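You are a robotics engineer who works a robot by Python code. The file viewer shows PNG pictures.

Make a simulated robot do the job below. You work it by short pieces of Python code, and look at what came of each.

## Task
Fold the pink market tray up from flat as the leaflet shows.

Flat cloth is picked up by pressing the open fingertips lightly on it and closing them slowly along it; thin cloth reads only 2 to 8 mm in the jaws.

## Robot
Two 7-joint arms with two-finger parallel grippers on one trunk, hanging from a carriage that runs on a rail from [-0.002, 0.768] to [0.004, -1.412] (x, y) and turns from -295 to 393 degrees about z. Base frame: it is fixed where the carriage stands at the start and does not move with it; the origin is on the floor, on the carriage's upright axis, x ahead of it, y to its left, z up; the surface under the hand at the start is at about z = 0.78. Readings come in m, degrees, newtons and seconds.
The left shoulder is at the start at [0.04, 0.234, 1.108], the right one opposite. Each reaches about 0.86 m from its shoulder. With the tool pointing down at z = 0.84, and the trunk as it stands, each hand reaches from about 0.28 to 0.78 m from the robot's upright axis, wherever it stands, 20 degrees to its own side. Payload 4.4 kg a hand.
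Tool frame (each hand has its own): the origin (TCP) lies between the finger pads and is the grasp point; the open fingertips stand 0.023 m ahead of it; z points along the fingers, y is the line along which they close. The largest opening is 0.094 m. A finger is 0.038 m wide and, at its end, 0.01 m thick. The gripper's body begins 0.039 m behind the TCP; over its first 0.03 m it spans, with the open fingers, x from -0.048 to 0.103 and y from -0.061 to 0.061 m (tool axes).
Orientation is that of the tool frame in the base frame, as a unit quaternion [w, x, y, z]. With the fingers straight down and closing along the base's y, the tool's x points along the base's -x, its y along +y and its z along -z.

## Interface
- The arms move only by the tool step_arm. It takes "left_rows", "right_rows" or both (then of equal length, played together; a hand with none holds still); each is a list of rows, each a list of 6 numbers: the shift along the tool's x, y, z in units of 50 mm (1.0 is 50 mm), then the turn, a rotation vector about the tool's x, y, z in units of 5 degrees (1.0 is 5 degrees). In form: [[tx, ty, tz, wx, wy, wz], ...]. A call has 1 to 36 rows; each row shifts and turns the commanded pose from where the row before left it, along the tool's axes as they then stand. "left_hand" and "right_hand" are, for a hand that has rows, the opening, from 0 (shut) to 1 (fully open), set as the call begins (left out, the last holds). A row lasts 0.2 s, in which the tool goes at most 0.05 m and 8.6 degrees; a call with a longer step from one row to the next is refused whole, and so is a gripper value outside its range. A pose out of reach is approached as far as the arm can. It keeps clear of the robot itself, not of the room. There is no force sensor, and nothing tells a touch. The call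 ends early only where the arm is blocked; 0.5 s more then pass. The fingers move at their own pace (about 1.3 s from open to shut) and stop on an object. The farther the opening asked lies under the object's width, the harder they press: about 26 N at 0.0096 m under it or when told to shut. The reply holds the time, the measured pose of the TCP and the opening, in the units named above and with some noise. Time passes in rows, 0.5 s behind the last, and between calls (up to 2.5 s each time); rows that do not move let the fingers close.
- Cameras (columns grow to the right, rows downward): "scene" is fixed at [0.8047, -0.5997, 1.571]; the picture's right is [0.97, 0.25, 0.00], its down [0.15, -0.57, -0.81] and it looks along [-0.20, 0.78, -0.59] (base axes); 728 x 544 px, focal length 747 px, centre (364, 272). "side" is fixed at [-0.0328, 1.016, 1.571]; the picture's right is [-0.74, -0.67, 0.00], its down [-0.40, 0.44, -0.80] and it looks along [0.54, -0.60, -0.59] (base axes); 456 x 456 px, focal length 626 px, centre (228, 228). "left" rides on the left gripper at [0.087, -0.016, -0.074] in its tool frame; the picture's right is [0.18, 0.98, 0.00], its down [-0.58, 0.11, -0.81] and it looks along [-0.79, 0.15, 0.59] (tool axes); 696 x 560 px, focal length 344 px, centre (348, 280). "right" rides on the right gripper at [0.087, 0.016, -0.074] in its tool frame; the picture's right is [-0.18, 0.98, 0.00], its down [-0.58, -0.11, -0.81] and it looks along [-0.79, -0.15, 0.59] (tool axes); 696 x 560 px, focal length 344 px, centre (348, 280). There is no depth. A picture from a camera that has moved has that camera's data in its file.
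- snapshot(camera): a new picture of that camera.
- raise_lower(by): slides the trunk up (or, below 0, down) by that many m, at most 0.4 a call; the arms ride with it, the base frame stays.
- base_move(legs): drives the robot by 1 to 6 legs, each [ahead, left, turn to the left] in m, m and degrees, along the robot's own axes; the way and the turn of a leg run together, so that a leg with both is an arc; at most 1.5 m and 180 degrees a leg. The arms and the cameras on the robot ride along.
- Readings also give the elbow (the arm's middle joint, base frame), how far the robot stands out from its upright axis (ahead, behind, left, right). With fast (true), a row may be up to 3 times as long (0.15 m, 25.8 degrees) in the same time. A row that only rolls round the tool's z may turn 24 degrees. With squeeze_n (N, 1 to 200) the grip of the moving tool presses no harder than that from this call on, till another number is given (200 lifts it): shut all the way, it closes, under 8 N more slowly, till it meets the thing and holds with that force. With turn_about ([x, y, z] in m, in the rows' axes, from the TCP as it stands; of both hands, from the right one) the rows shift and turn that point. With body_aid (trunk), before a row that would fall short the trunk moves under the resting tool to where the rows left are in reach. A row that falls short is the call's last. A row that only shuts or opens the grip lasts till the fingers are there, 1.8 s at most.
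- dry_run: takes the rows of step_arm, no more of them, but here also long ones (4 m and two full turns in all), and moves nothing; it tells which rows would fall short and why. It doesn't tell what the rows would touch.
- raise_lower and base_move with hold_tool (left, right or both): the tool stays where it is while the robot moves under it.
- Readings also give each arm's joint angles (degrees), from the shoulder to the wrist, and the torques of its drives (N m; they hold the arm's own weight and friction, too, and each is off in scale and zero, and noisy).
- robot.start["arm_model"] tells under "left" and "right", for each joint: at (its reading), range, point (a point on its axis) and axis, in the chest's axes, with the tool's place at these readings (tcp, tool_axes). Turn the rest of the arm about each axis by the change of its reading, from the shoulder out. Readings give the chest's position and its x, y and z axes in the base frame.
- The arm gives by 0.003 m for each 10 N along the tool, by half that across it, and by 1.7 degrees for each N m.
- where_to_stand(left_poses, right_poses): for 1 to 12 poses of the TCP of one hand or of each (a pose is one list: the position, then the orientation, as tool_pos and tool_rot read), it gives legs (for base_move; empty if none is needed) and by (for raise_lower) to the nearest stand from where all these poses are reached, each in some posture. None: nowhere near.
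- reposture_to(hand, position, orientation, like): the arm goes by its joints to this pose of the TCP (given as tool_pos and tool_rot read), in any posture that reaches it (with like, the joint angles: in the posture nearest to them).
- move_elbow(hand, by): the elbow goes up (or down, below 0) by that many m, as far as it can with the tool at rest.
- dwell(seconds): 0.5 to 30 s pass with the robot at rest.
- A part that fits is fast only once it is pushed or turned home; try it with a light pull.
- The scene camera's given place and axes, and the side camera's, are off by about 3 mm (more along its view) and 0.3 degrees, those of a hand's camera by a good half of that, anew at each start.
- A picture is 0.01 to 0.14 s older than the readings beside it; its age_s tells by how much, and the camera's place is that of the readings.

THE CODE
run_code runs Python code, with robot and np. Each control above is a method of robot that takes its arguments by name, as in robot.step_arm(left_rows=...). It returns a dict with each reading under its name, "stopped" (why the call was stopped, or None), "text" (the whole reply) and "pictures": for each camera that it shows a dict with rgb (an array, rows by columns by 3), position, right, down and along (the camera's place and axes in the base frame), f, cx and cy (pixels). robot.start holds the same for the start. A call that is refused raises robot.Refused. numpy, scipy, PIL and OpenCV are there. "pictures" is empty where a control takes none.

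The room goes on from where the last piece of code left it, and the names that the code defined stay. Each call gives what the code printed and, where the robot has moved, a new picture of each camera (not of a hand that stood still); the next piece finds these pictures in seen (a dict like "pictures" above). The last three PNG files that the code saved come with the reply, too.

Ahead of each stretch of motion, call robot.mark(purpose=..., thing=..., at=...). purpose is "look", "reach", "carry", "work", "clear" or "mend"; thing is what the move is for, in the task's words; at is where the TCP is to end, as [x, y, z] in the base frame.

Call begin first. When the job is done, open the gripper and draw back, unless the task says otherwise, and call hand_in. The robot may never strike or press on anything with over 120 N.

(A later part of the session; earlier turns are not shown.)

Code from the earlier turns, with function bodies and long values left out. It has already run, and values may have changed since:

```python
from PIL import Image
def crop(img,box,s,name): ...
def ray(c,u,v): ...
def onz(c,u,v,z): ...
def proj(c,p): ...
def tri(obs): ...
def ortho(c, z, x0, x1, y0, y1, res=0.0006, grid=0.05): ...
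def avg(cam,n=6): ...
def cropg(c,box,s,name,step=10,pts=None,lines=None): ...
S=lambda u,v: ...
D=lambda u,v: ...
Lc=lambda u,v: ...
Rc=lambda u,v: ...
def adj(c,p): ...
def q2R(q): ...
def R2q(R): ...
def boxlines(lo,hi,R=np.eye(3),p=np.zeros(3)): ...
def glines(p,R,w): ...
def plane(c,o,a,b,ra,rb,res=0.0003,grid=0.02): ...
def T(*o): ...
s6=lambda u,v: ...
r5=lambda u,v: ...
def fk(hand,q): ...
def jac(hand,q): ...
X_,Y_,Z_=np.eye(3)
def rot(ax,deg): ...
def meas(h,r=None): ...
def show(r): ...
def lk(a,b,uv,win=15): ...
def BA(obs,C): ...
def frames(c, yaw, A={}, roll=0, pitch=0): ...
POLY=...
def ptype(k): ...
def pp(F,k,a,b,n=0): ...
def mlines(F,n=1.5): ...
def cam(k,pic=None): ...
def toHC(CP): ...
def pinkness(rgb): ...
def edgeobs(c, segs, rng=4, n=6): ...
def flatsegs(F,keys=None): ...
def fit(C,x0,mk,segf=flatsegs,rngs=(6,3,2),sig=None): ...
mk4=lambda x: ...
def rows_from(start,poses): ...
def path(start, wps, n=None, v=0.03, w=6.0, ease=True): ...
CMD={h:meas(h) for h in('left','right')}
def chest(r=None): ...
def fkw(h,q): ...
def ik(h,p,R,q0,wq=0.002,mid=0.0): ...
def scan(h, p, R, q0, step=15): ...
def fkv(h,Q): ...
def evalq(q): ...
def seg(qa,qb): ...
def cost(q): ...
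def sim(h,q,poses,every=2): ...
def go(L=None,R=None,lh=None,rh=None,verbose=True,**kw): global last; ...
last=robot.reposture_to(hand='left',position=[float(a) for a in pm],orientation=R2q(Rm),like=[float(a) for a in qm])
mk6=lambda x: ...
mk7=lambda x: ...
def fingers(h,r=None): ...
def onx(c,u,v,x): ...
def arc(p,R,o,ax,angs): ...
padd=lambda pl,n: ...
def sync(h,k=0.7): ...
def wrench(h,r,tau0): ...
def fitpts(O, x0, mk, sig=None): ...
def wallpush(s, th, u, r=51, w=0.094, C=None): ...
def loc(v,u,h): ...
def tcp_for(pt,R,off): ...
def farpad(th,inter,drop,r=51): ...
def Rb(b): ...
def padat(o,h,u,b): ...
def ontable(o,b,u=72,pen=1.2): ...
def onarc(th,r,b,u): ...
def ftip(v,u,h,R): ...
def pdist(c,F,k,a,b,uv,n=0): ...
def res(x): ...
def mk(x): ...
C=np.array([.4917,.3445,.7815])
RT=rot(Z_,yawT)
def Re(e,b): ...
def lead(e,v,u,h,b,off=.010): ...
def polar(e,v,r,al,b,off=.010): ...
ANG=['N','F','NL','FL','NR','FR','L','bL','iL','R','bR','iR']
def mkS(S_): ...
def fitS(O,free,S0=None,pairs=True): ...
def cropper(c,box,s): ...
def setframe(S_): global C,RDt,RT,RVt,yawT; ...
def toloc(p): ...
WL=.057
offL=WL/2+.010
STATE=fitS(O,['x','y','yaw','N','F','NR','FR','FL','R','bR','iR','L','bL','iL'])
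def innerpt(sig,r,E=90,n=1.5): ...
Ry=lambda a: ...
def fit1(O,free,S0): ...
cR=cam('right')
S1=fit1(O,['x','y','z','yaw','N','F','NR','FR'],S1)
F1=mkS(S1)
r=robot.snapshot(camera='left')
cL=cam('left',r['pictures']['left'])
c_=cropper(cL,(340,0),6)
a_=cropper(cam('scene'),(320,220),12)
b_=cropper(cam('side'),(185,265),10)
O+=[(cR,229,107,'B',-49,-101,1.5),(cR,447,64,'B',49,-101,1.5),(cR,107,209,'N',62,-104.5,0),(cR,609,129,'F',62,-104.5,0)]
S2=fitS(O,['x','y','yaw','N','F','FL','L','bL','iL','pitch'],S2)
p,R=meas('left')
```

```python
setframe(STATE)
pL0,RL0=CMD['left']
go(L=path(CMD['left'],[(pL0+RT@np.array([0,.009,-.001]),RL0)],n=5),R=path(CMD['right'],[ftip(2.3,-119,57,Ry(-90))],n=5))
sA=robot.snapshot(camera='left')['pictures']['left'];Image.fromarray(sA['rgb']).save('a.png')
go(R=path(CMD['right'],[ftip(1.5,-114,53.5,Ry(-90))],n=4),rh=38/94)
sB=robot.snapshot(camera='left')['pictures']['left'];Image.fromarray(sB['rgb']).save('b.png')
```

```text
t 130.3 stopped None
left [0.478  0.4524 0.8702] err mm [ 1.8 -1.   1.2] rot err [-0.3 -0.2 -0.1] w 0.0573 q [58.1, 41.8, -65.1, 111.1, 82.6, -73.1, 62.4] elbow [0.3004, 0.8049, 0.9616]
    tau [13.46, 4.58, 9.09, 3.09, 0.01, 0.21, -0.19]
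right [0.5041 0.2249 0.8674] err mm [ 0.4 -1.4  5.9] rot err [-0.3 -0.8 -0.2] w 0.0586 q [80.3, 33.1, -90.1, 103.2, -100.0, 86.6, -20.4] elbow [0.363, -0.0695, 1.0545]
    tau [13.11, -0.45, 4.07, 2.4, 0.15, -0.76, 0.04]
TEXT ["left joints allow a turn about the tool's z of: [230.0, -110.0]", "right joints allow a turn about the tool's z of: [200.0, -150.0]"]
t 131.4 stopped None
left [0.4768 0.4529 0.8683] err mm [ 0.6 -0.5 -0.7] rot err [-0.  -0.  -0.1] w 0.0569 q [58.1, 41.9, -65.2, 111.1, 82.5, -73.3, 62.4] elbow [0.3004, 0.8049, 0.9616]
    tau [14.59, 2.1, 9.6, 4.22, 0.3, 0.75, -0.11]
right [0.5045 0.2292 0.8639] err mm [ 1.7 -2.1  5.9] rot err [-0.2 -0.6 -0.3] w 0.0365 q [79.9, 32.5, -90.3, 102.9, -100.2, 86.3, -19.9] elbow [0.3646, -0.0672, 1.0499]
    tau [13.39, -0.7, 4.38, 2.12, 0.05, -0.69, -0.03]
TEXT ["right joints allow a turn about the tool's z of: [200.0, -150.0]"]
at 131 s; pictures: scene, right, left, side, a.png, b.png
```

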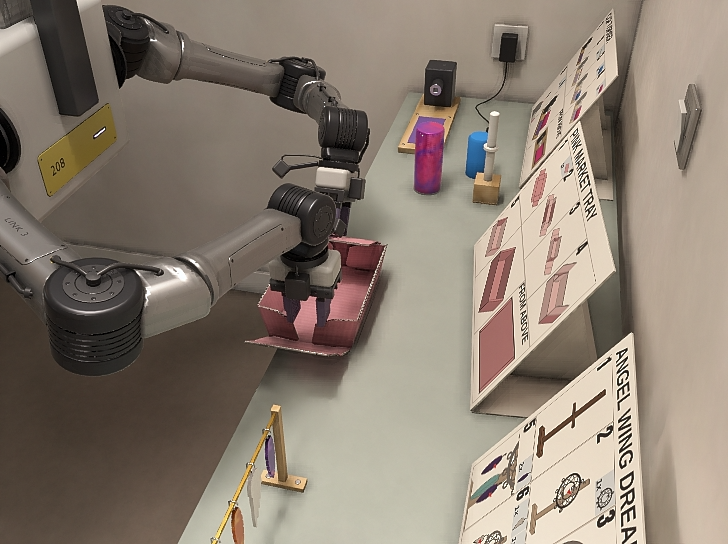

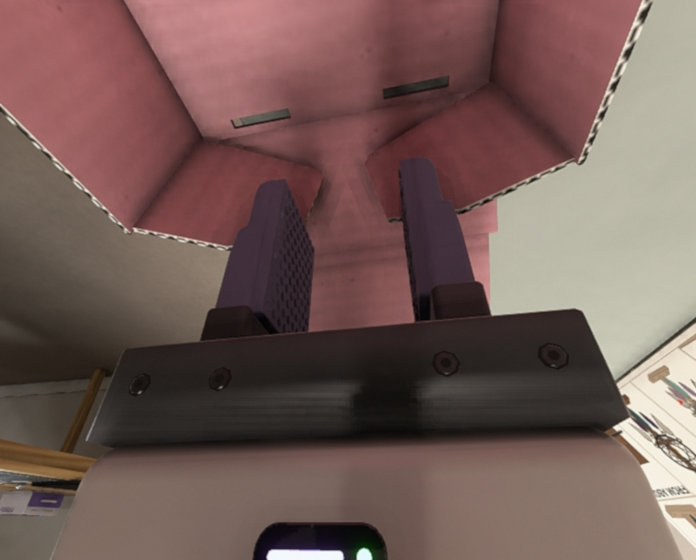

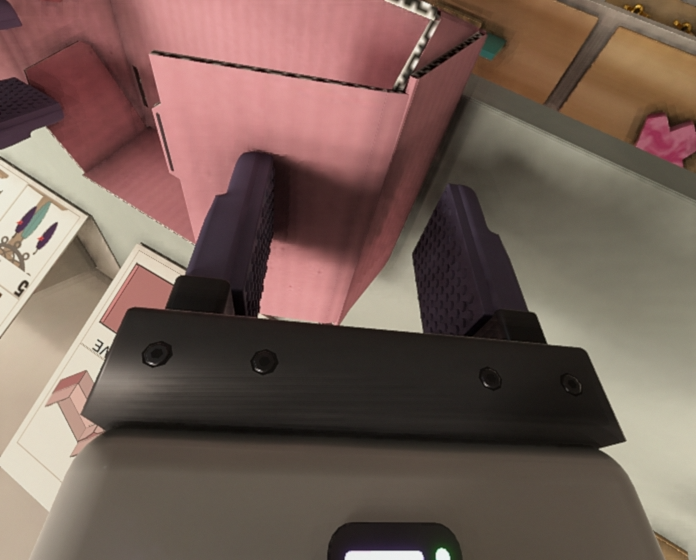

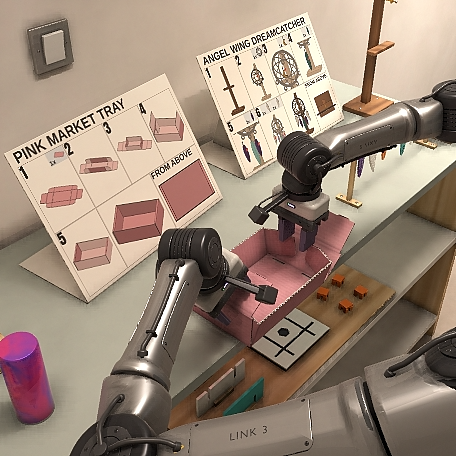

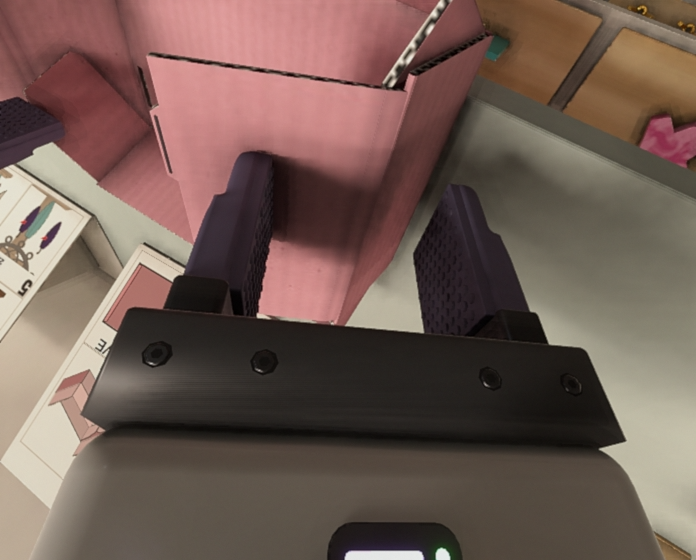

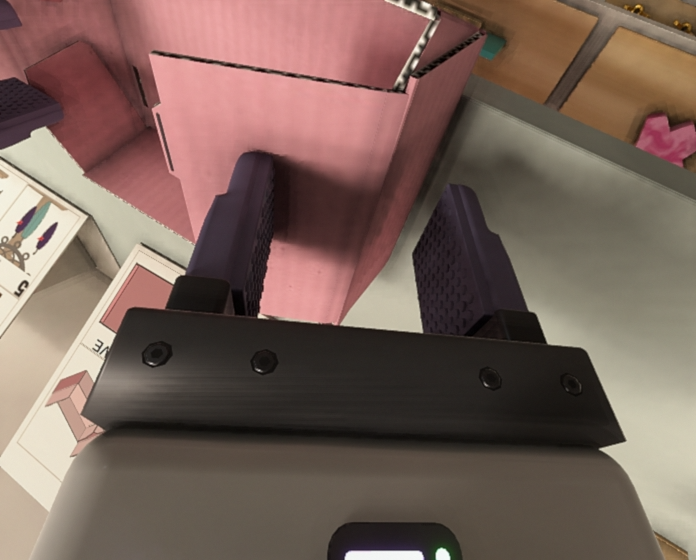

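```python
cR=cam('right');cL=cam('left')
OR=[(cR,232,124,'B',-49,-101,1.5),(cR,290,113,'B',-22,-101,1.5),(cR,383,94,'B',22,-101,1.5),(cR,449,81,'B',49,-101,1.5),(cR,129,232,'N',62,-104.5,0),(cR,582,161,'F',62,-104.5,0),(cR,321,176,'NR',62.5,6,0),(cR,390,221,'FR',62.5,44.5,0),(cR,365,164,'FR',62.5,6,0)]
S1=fit1(OR,['x','y','z','yaw','N','F','NR','FR'],S1)
F1=mkS(S1);p,R=meas('right')
for k in('NR','FR'):
    print(k,[np.round(R.T@(pp(F1,k,a,b)-p)*1000,1) for a,b in((38,58),(48,52.5),(62.5,44.5))])
print('centre in tool',R.T@(pp(F1,'B',0,-107.5)-p)*1000)
cropg(cR,(100,60,660,300),2.4,'a.png',20,lines=mlines(F1,0)+fingers('right'))
cropg(cL,(340,0,540,150),6,'b.png',20)
cropg(cam('scene'),(240,220,410,370),7,'c.png')
```

```text
{'x': 0.5009, 'y': 0.3419, 'z': 0.784, 'yaw': 0.7, 'N': 76.2, 'F': 78.0, 'NR': 72.1, 'FR': 73.0} [-0.   0.5 -2.4  0.5  1.5  0.2 -0.8  0.5 -0.6 -0.6 -0.1 -0.4  2.   0.1 -0.1 -1.1  0.7  0.8]
NR [array([ -3.9, -48. ,  14.9]), array([ -6.9, -37.5,  18.1]), array([-11.2, -22.2,  22.8])]
FR [array([-2.9, 41.2, 16.4]), array([-5.8, 30.6, 19.7]), array([-10.1,  15.4,  24.5])]
centre in tool [ 5.53   -3.0306 80.2173]
at 131 s; pictures: a.png, b.png, c.png
```

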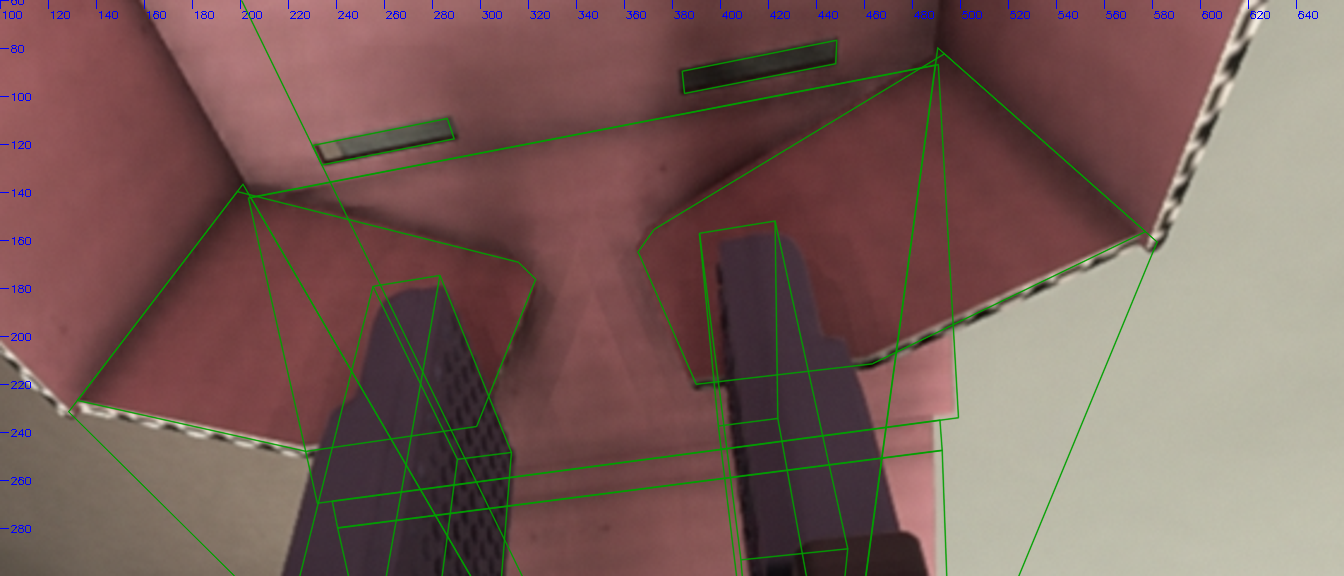

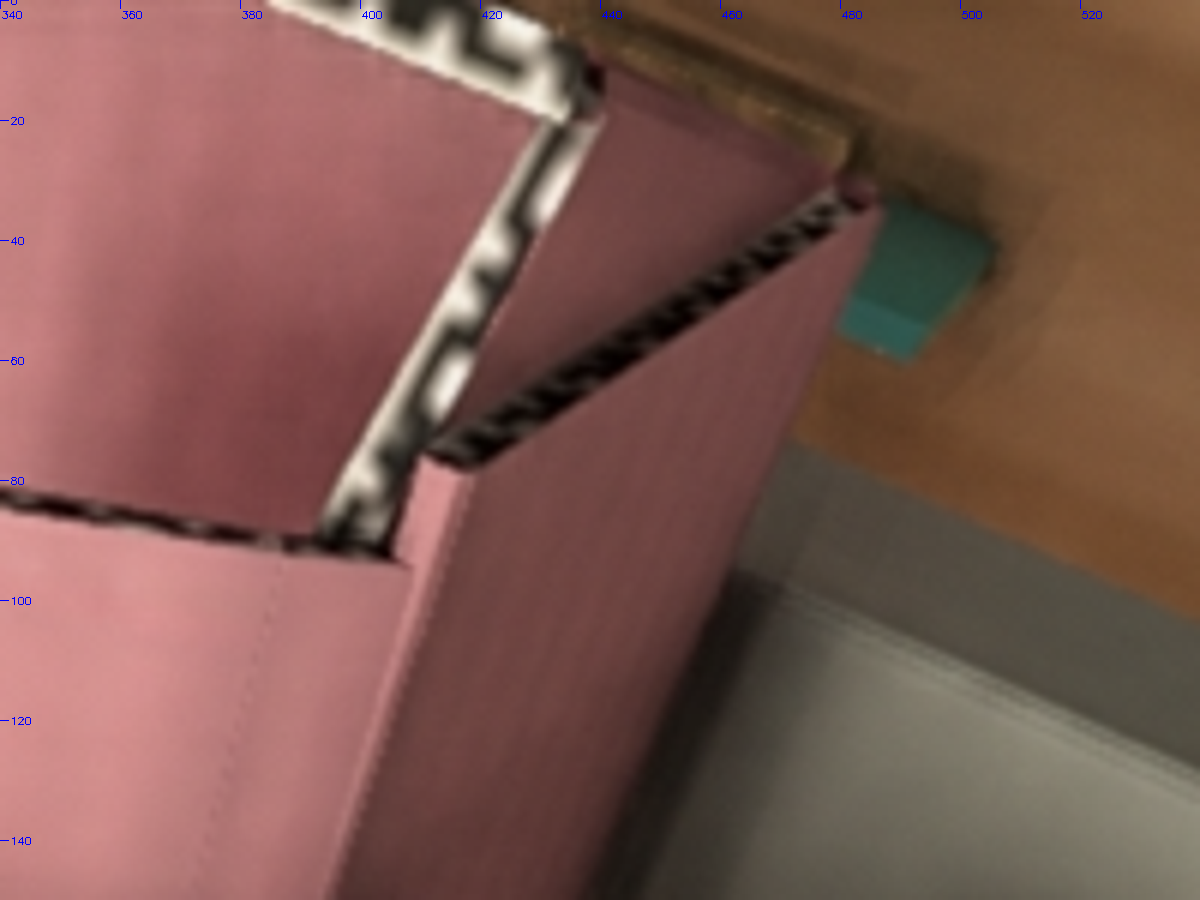

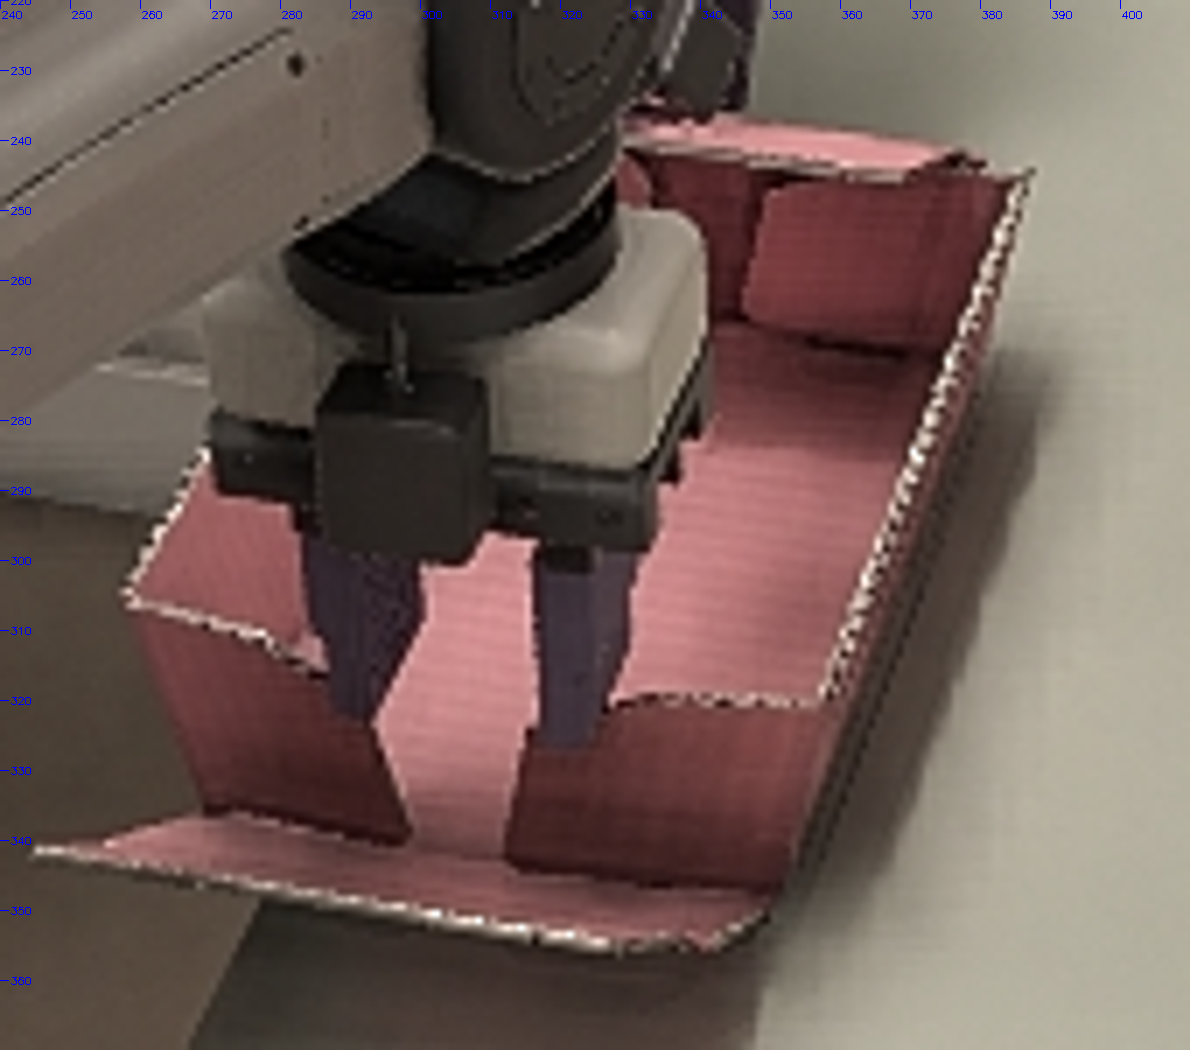

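```python
print(STATE); print(S1); print(S2); print(C, RT); print(CMD); print(WL, offL)
from PIL import Image
for k in ['scene','side','left','right']:
    p=robot.snapshot(camera=k)['pictures'][k]
    seen[k]=p
    Image.fromarray(p['rgb']).save(f'/tmp/now_{k}.png')
```

```text
{'x': np.float64(0.4996940800551033), 'y': np.float64(0.3453036474900681), 'yaw': np.float64(0.8154195486298565), 'N': np.float64(63.21525000316182), 'F': np.float64(58.55275775277817), 'NL': 92, 'FL': np.float64(90.60368871935664), 'NR': np.float64(66.83609594322857), 'FR': np.float64(66.5694183092542), 'L': np.float64(88.48187431223232), 'bL': np.float64(11.329701673598796), 'iL': np.float64(11.405375524348745), 'R': np.float64(41.269242916597776), 'bR': np.float64(2.623483204022834), 'iR': np.float64(2.674908304822859), 'z': 0.7815, 'roll': 0, 'pitch': np.float64(0.1981296099524629)}
{'x': np.float64(0.5008911933444983), 'y': np.float64(0.3418581381502845), 'yaw': np.float64(0.7074522949500186), 'N': np.float64(76.2290075043301), 'F': np.float64(77.98165708833112), 'NL': 92, 'FL': np.float64(90.60368871935664), 'NR': np.float64(72.05294269907176), 'FR': np.float64(73.04419736599834), 'L': np.float64(88.48187431223232), 'bL': np.float64(11.329701673598796), 'iL': np.float64(11.405375524348745), 'R': np.float64(41.269242916597776), 'bR': np.float64(2.623483204022834), 'iR': np.float64(2.674908304822859), 'z': np.float64(0.7840054849868386), 'roll': 0, 'pitch': np.float64(0.1981296099524629)}
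{'x': np.float64(0.5000007334592822), 'y': np.float64(0.3425189727204451), 'yaw': np.float64(0.6313433820451084), 'N': np.float64(68.53650078481509), 'F': np.float64(69.30828008238294), 'NL': 105, 'FL': np.float64(116.70750451668559), 'NR': np.float64(66.83609594322857), 'FR': np.float64(66.5694183092542), 'L': np.float64(98.33595601947539), 'bL': np.float64(37.085560387345616), 'iL': np.float64(16.336423027303283), 'R': np.float64(41.269242916597776), 'bR': np.float64(2.623483204022834), 'iR': np.float64(2.674908304822859), 'z': 0.7815, 'roll': 0, 'pitch': np.float64(0.20205688587102624)}
[0.4997 0.3453 0.7815] [[ 0.9999 -0.0142  0.    ]
 [ 0.0142  0.9999  0.    ]
 [ 0.      0.      1.    ]]
{'left': (array([0.4762, 0.4534, 0.869 ]), array([[-0.9999, -0.0123,  0.0071],
       [-0.0142,  0.8659, -0.4999],
       [-0.    , -0.5   , -0.866 ]])), 'right': (array([0.5028, 0.2313, 0.858 ]), array([[-0.0142,  0.9999,  0.    ],
       [ 0.9999,  0.0142,  0.    ],
       [ 0.    ,  0.    , -1.    ]]))}
0.057 0.0385
at 131 s; pictures: now_side.png, now_left.png, now_right.png
```

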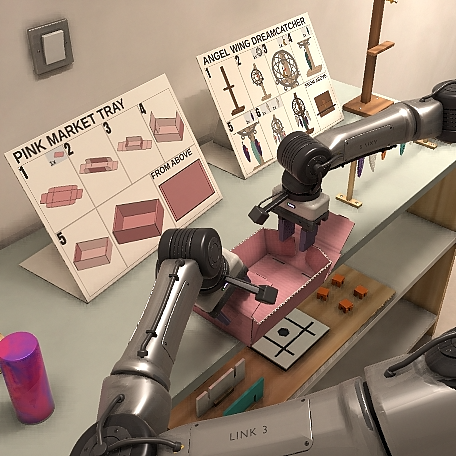

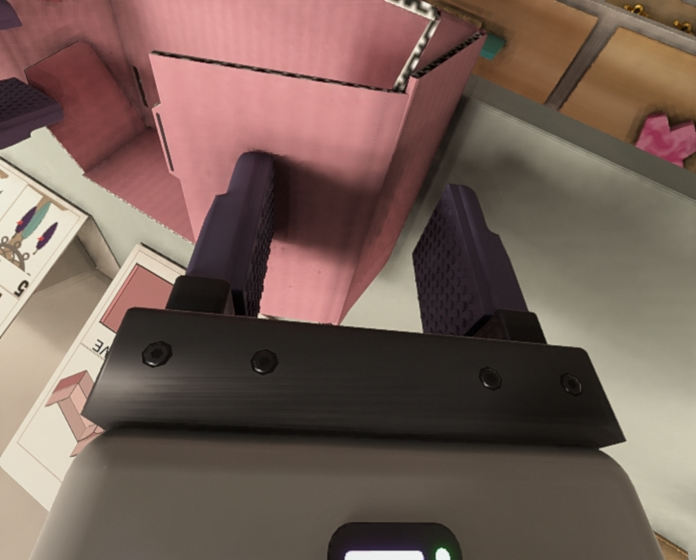

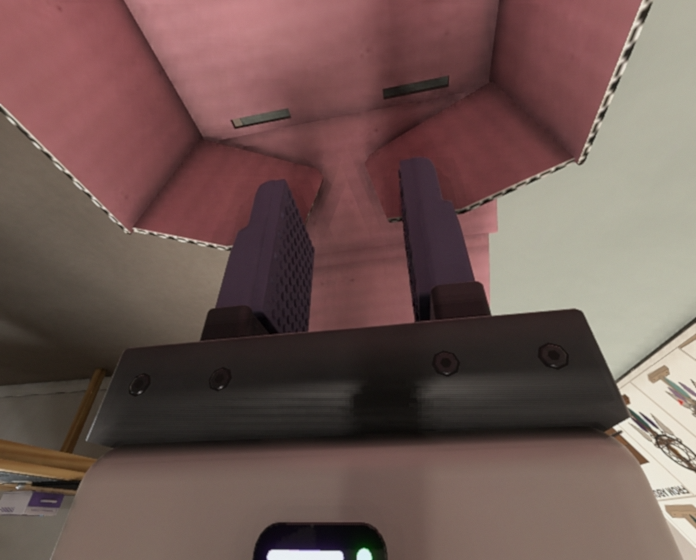

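```python
print(POLY); print(ANG)
S3=dict(S1); S3.update(x=.5002,y=.3422,yaw=.65,z=.7815,L=93,bL=30,iL=32,NL=98,FL=100)
F=mkS(S3)
c=cam('scene'); 
cropg(c,(250,130,560,400),3.2,'/tmp/a.png',20)
cropg(c,(250,130,560,400),3.2,'/tmp/b.png',20,lines=mlines(F))
c=cam('right'); cropg(c,(0,0,696,340),1.6,'/tmp/c.png',50,lines=mlines(F))
show(last)
```

```text
{'B': [(-67, -107.5), (67, -107.5), (67, 107.5), (-67, 107.5)], 'w': [(0, -104.5), (62, -104.5), (62, 104.5), (0, 104.5)], 'e': [(0, 2.5), (58, 2.5), (62.5, 6), (62.5, 44.5), (38, 58), (0, 59.5)], 'E': [(0, -67.5), (64, -67.5), (64, 67.5), (0, 67.5)], 'b': [(0, -64), (6, -64), (6, 64), (0, 64)], 'i': [(0, -64), (61, -61), (61, -47), (64, -46), (64, -24), (61, -23), (61, 23), (64, 24), (64, 46), (61, 47), (61, 61), (0, 64)]}
['N', 'F', 'NL', 'FL', 'NR', 'FR', 'L', 'bL', 'iL', 'R', 'bR', 'iR']
t 131.4 stopped None
left [0.4768 0.4529 0.8683] err mm [ 0.6 -0.5 -0.7] rot err [-0.  -0.  -0.1] w 0.0569 q [58.1, 41.9, -65.2, 111.1, 82.5, -73.3, 62.4] elbow [0.3004, 0.8049, 0.9616]
    tau [14.59, 2.1, 9.6, 4.22, 0.3, 0.75, -0.11]
right [0.5045 0.2292 0.8639] err mm [ 1.7 -2.1  5.9] rot err [-0.2 -0.6 -0.3] w 0.0365 q [79.9, 32.5, -90.3, 102.9, -100.2, 86.3, -19.9] elbow [0.3646, -0.0672, 1.0499]
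    tau [13.39, -0.7, 4.38, 2.12, 0.05, -0.69, -0.03]
at 131 s; pictures: a.png, b.png, c.png
```

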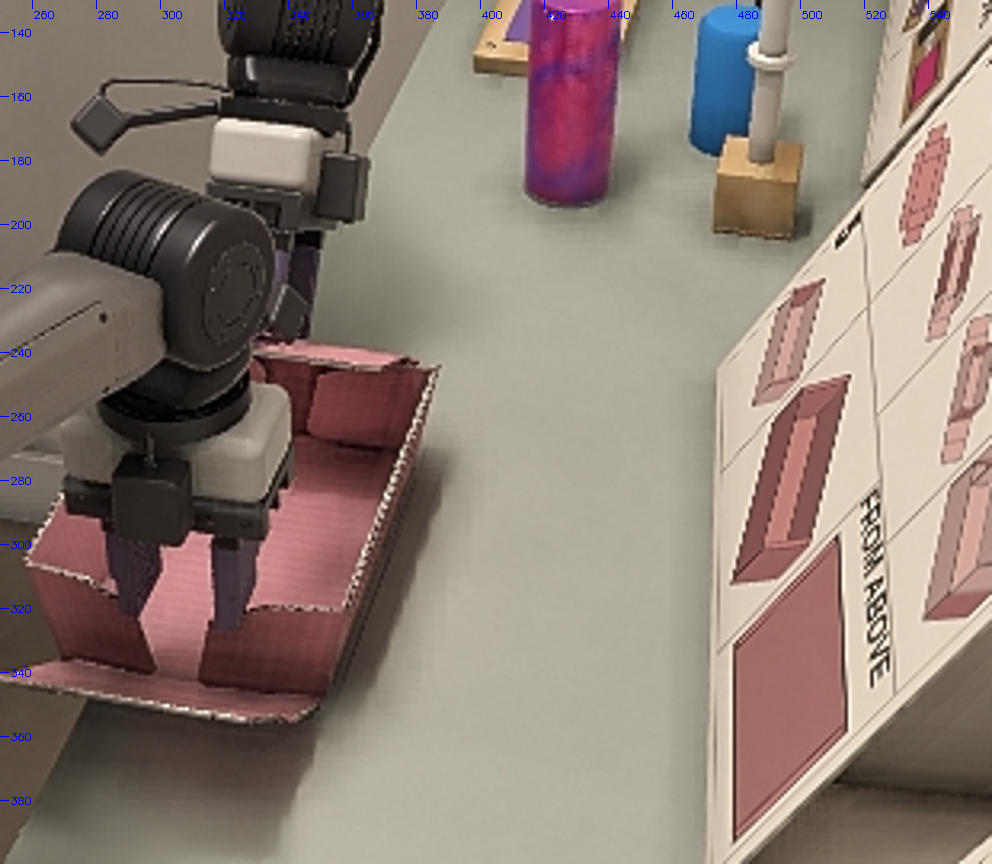

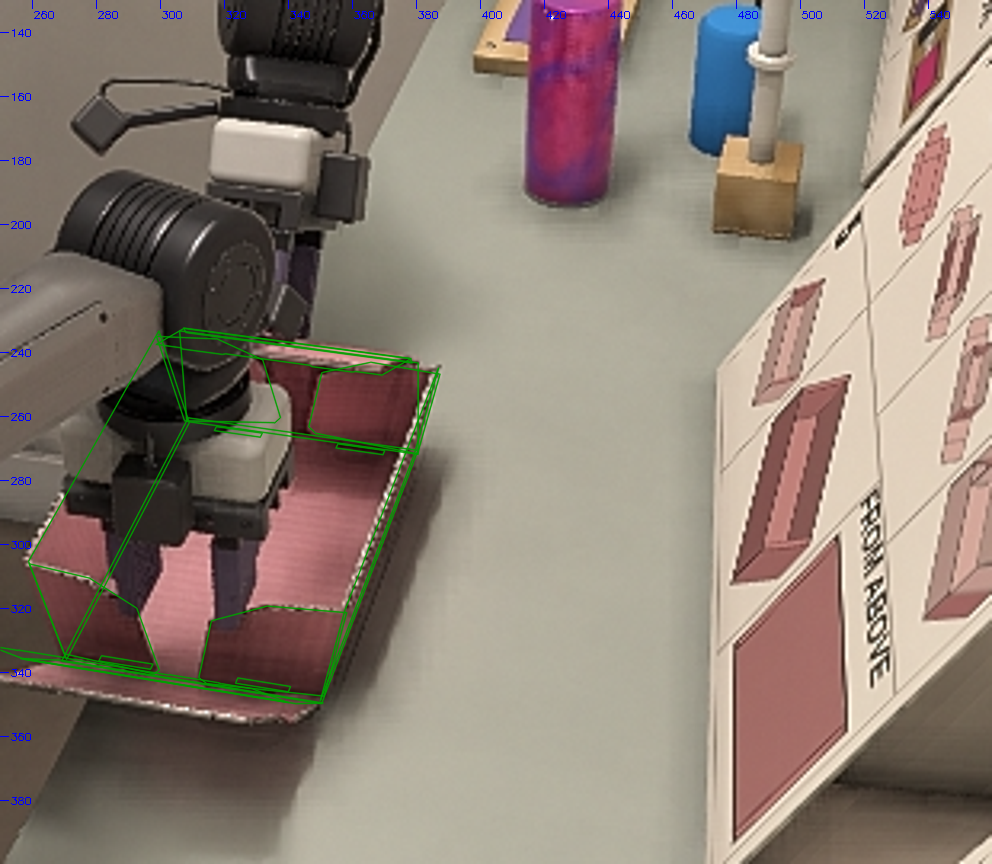

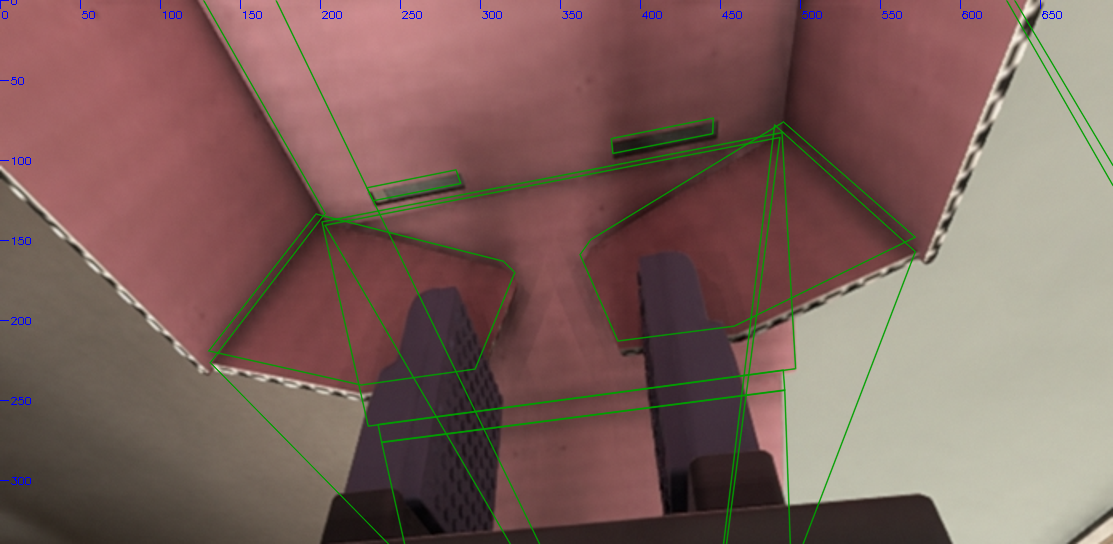

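```python
tg=ftip(0,-110,49.5,Ry(-90))
robot.mark(purpose='work',thing='ears and long walls of the pink market tray',at=[float(a) for a in tg[0]])
r=go(R=path(CMD['right'],[tg],n=3,ease=False),rh=26/94)
for k in ['scene','right','left']:
    seen[k]=robot.snapshot(camera=k)['pictures'][k]
cropg(cam('scene'),(250,200,420,380),5,'/tmp/a.png',20)
cropg(cam('right'),(0,0,696,340),1.6,'/tmp/c.png',50)
print(toloc(meas('right')[0]))
```

```text
t 132.3 stopped None
left [0.477  0.4528 0.8682] err mm [ 0.8 -0.6 -0.8] rot err [ 0.1 -0.1 -0.2] w 0.0569 q [58.1, 41.8, -65.2, 111.1, 82.5, -73.3, 62.4] elbow [0.3004, 0.8049, 0.9616]
    tau [14.8, 2.4, 10.1, 3.83, 0.31, 0.8, -0.06]
right [0.5042 0.2335 0.8591] err mm [ 2.9 -1.8  5.1] rot err [-0.3 -0.7 -0.2] w 0.0254 q [79.6, 31.9, -90.5, 102.7, -100.5, 86.2, -19.7] elbow [0.3653, -0.0606, 1.05]
    tau [12.63, -0.3, 4.14, 2.38, 0.21, -0.47, 0.02]
TEXT ["right joints allow a turn about the tool's z of: [200.0, -150.0]"]
[   2.9144 -111.8565   77.6   ]
at 132 s; pictures: scene, right, side, a.png, c.png
```

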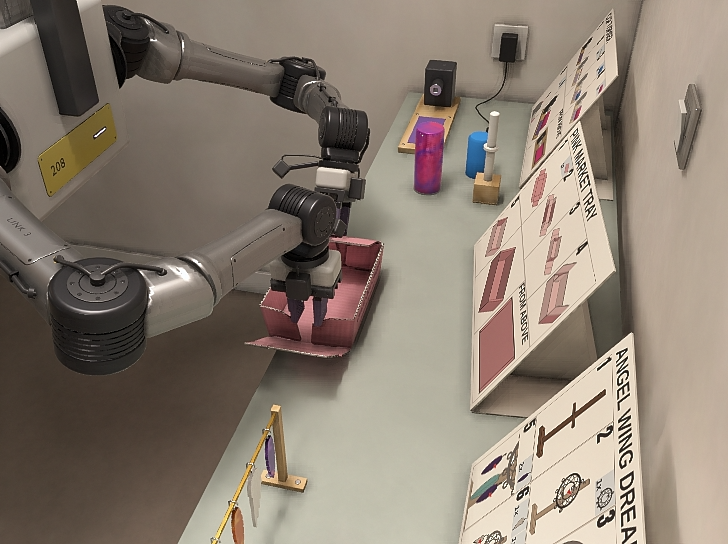

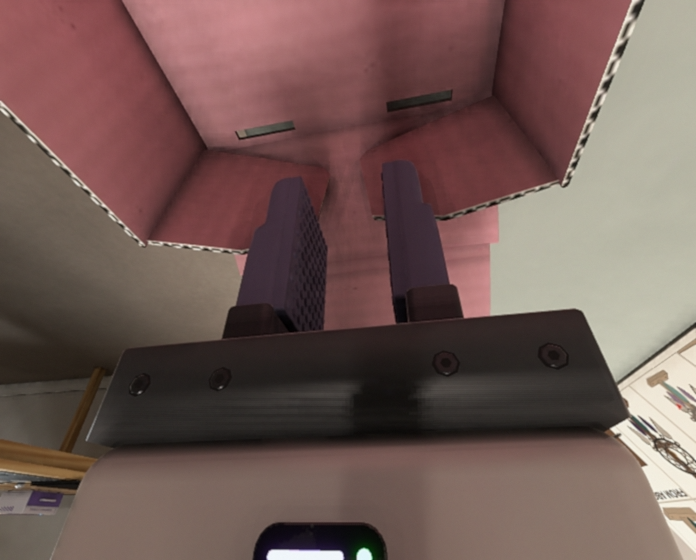

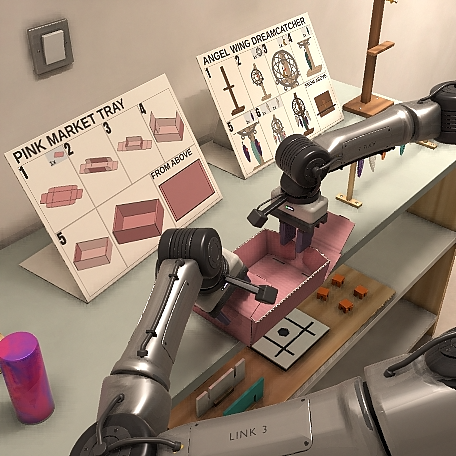

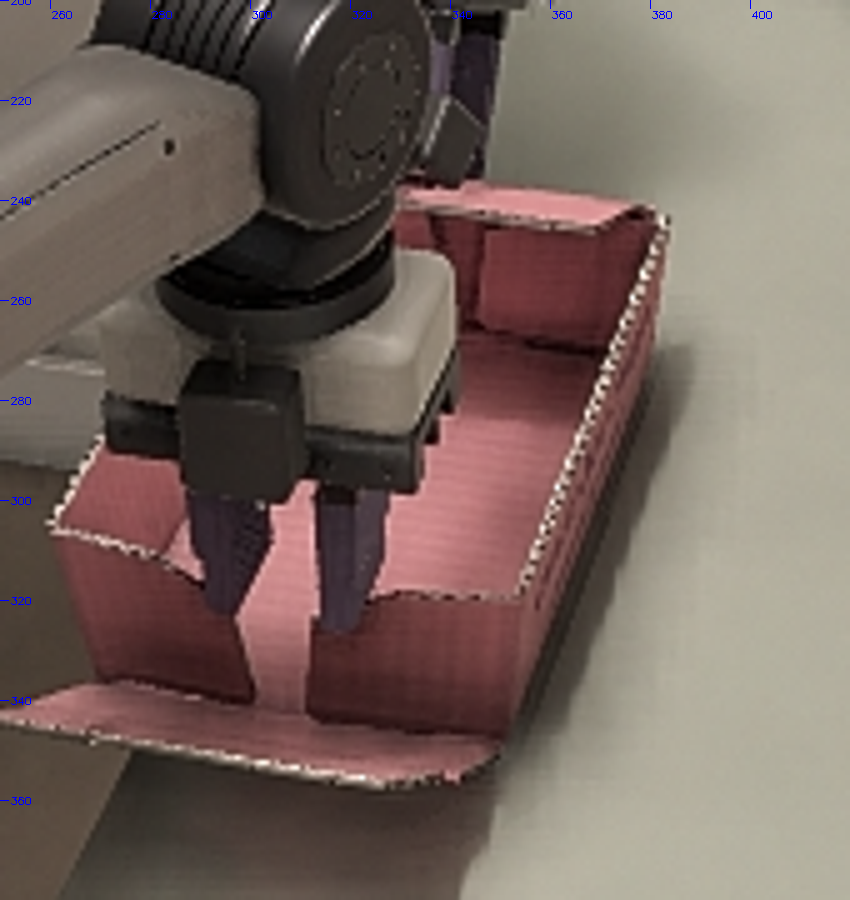

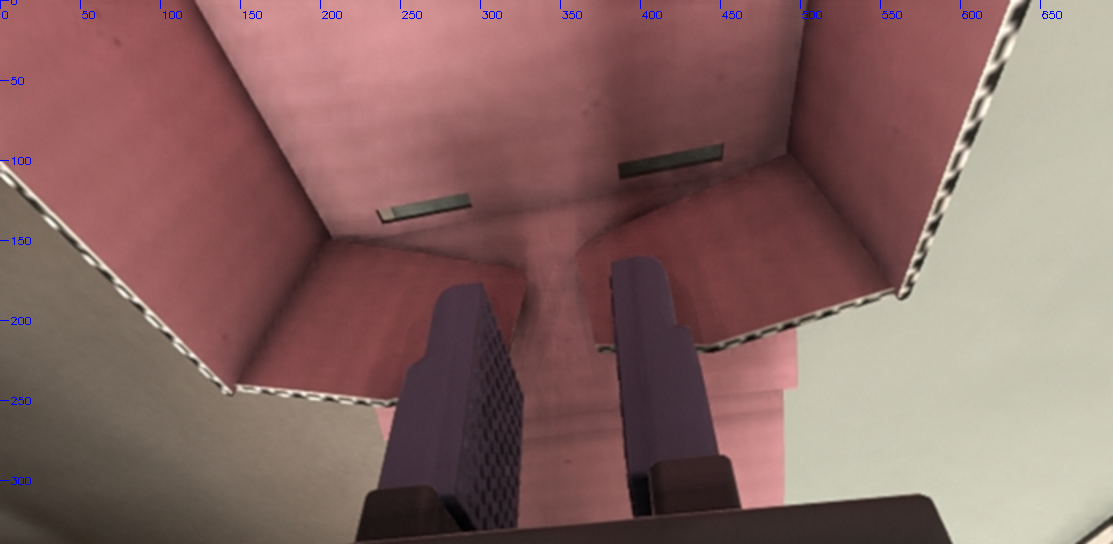

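```python
c=cam('right');o=cropper(c,(0,0,696,340),1.6)
O=[o(232,392,'N',62,-104.5,0),o(903,295,'F',62,-104.5,0),o(332,237,'B',-65.5,-103,1.5),o(789,153,'B',65.5,-103,1.5),
   o(376,211,'B',-49,-99,1.5),o(469,194,'B',-22,-99,1.5),o(618,164,'B',22,-99,1.5),o(722,144,'B',49,-99,1.5),
   o(597,348,'FR',62.5,44.5,0),o(575,258,'FR',62.5,6,1.5),o(527,275,'NR',62.5,6,1.5)]
S4=fit1(O,['x','y','z','yaw','N','F','NR','FR'],S3)
F=mkS(S4)
p,R=meas('right')
for k in('NR','FR'): print(k,R.T@(pp(F,k,62.5,44.5)-p)*1000,R.T@(pp(F,k,38,58)-p)*1000)
cropg(cam('left'),(0,0,696,400),1.5,'/tmp/a.png',50)
cropg(cam('side'),(180,200,370,360),5,'/tmp/b.png',20)
cropg(cam('right'),(0,0,696,340),1.6,'/tmp/c.png',50,lines=mlines(F)+fingers('right'))
```

```text
{'x': 0.5015, 'y': 0.341, 'z': 0.7836, 'yaw': 0.8, 'N': 80.3, 'F': 84.0, 'NR': 76.2, 'FR': 77.4} [-0.3  0.1 -0.7  0.2 -0.8 -1.5 -1.9 -2.4  0.2  1.  -2.2  0.9  1.8  1.1  0.7  1.3  1.4  0.9  0.9 -2.   1.  -0. ]
NR [-11.969  -16.068   21.6874] [ -6.2987 -41.7066  12.0432]
FR [-10.589    9.481   25.4584] [-5.2898 34.7735 14.748 ]
at 132 s; pictures: a.png, b.png, c.png
```

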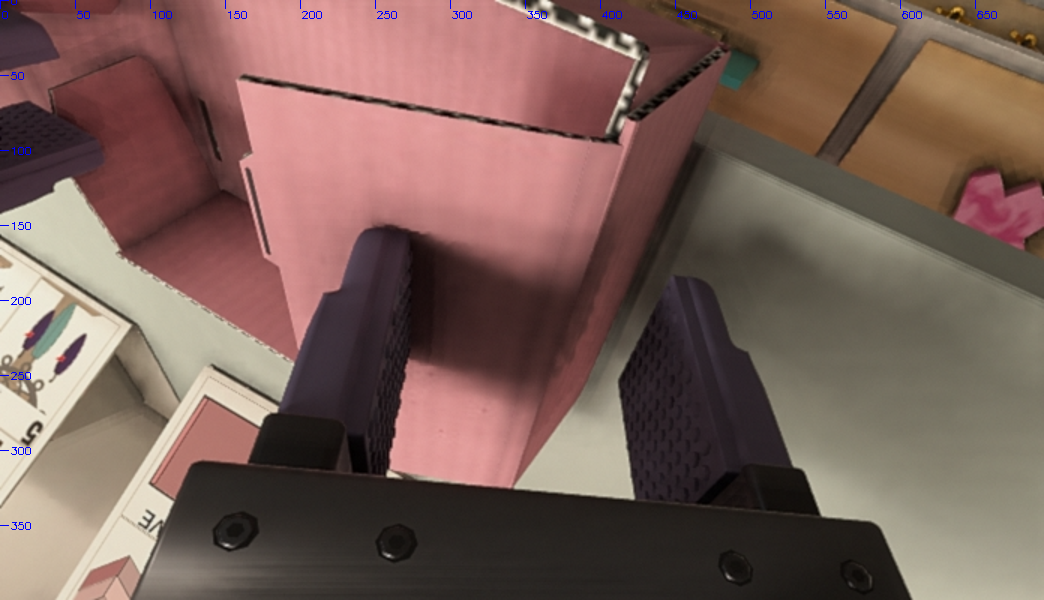

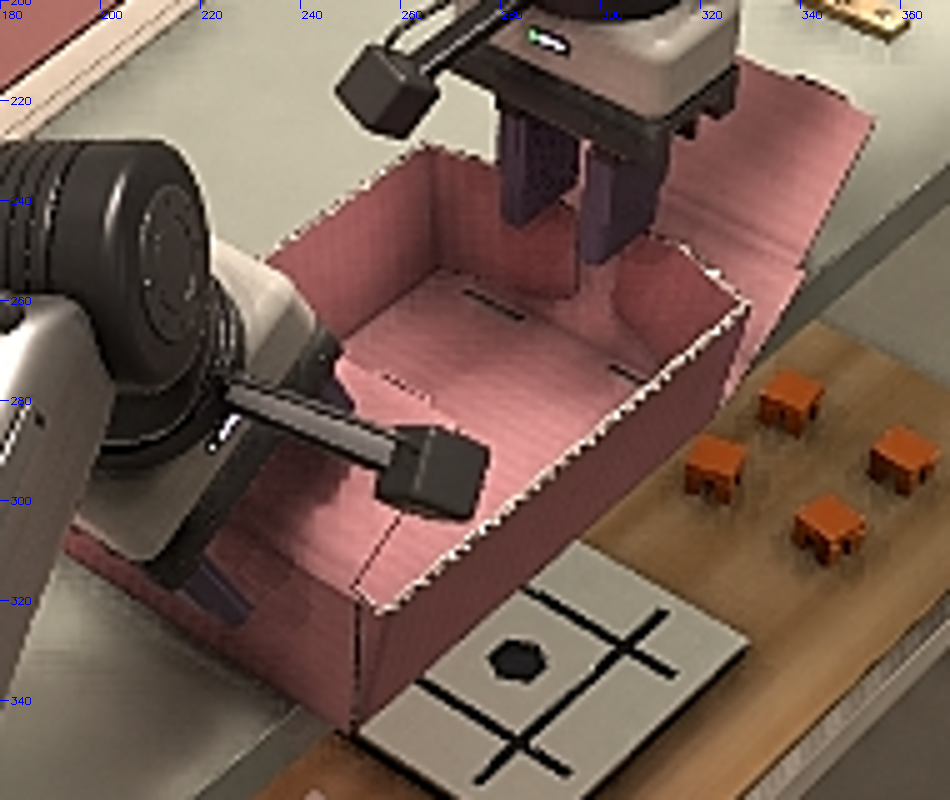

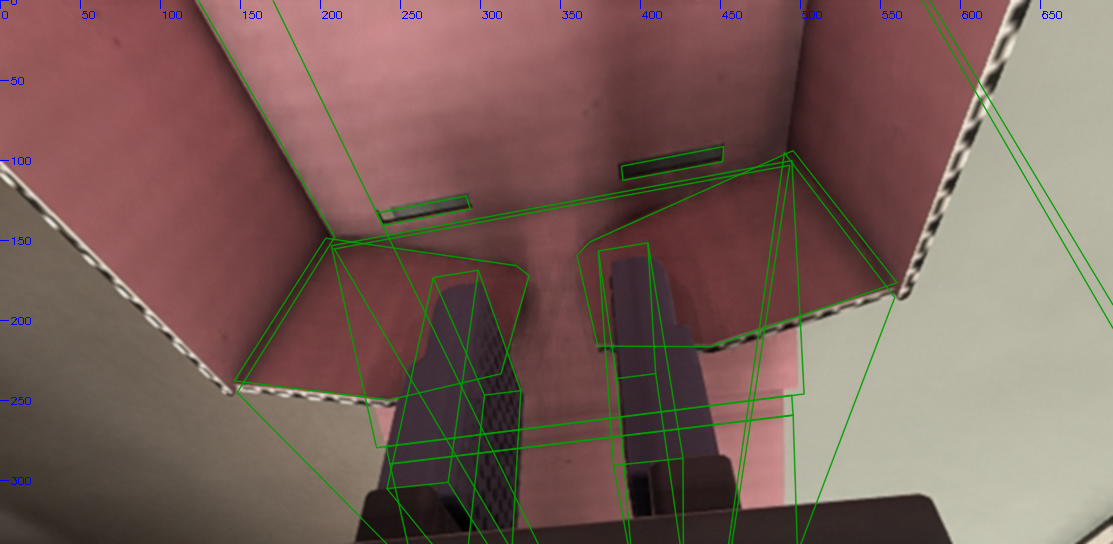

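```python
tg=ftip(-1.0,-105,46.3,Ry(-90)@rot(X_,-2))
robot.mark(purpose='work',thing='ears and long walls of the pink market tray',at=[float(a) for a in tg[0]])
r=go(R=path(CMD['right'],[tg],n=2,ease=False),rh=16/94)
for k in ['scene','right','left','side']:
    seen[k]=robot.snapshot(camera=k)['pictures'][k]
cropg(cam('scene'),(250,200,420,380),5,'/tmp/a.png',20)
cropg(cam('left'),(0,0,696,400),1.5,'/tmp/b.png',50)
cropg(cam('right'),(0,0,696,340),1.6,'/tmp/c.png',50)
print(toloc(meas('right')[0]))
```

```text
t 133.3 stopped None
left [0.4773 0.4526 0.8685] err mm [ 1.1 -0.8 -0.5] rot err [ 0.1 -0.1 -0.2] w 0.0569 q [58.1, 41.8, -65.2, 111.1, 82.5, -73.3, 62.5] elbow [0.3004, 0.8049, 0.9616]
    tau [14.77, 3.02, 9.98, 3.77, 0.18, 0.7, -0.1]
right [0.5026 0.2378 0.8575] err mm [ 3.2 -2.5  6.7] rot err [-0.1 -0.7 -0.2] w 0.0143 q [79.3, 31.8, -90.8, 104.0, -102.8, 85.3, -18.0] elbow [0.364, -0.0599, 1.0466]
    tau [12.7, 0.28, 4.52, 3.65, 0.81, -0.25, 0.05]
TEXT ["right joints allow a turn about the tool's z of: [200.0, -150.0]"]
[   1.3757 -107.5341   76.    ]
at 133 s; pictures: scene, right, side, a.png, b.png, c.png
```

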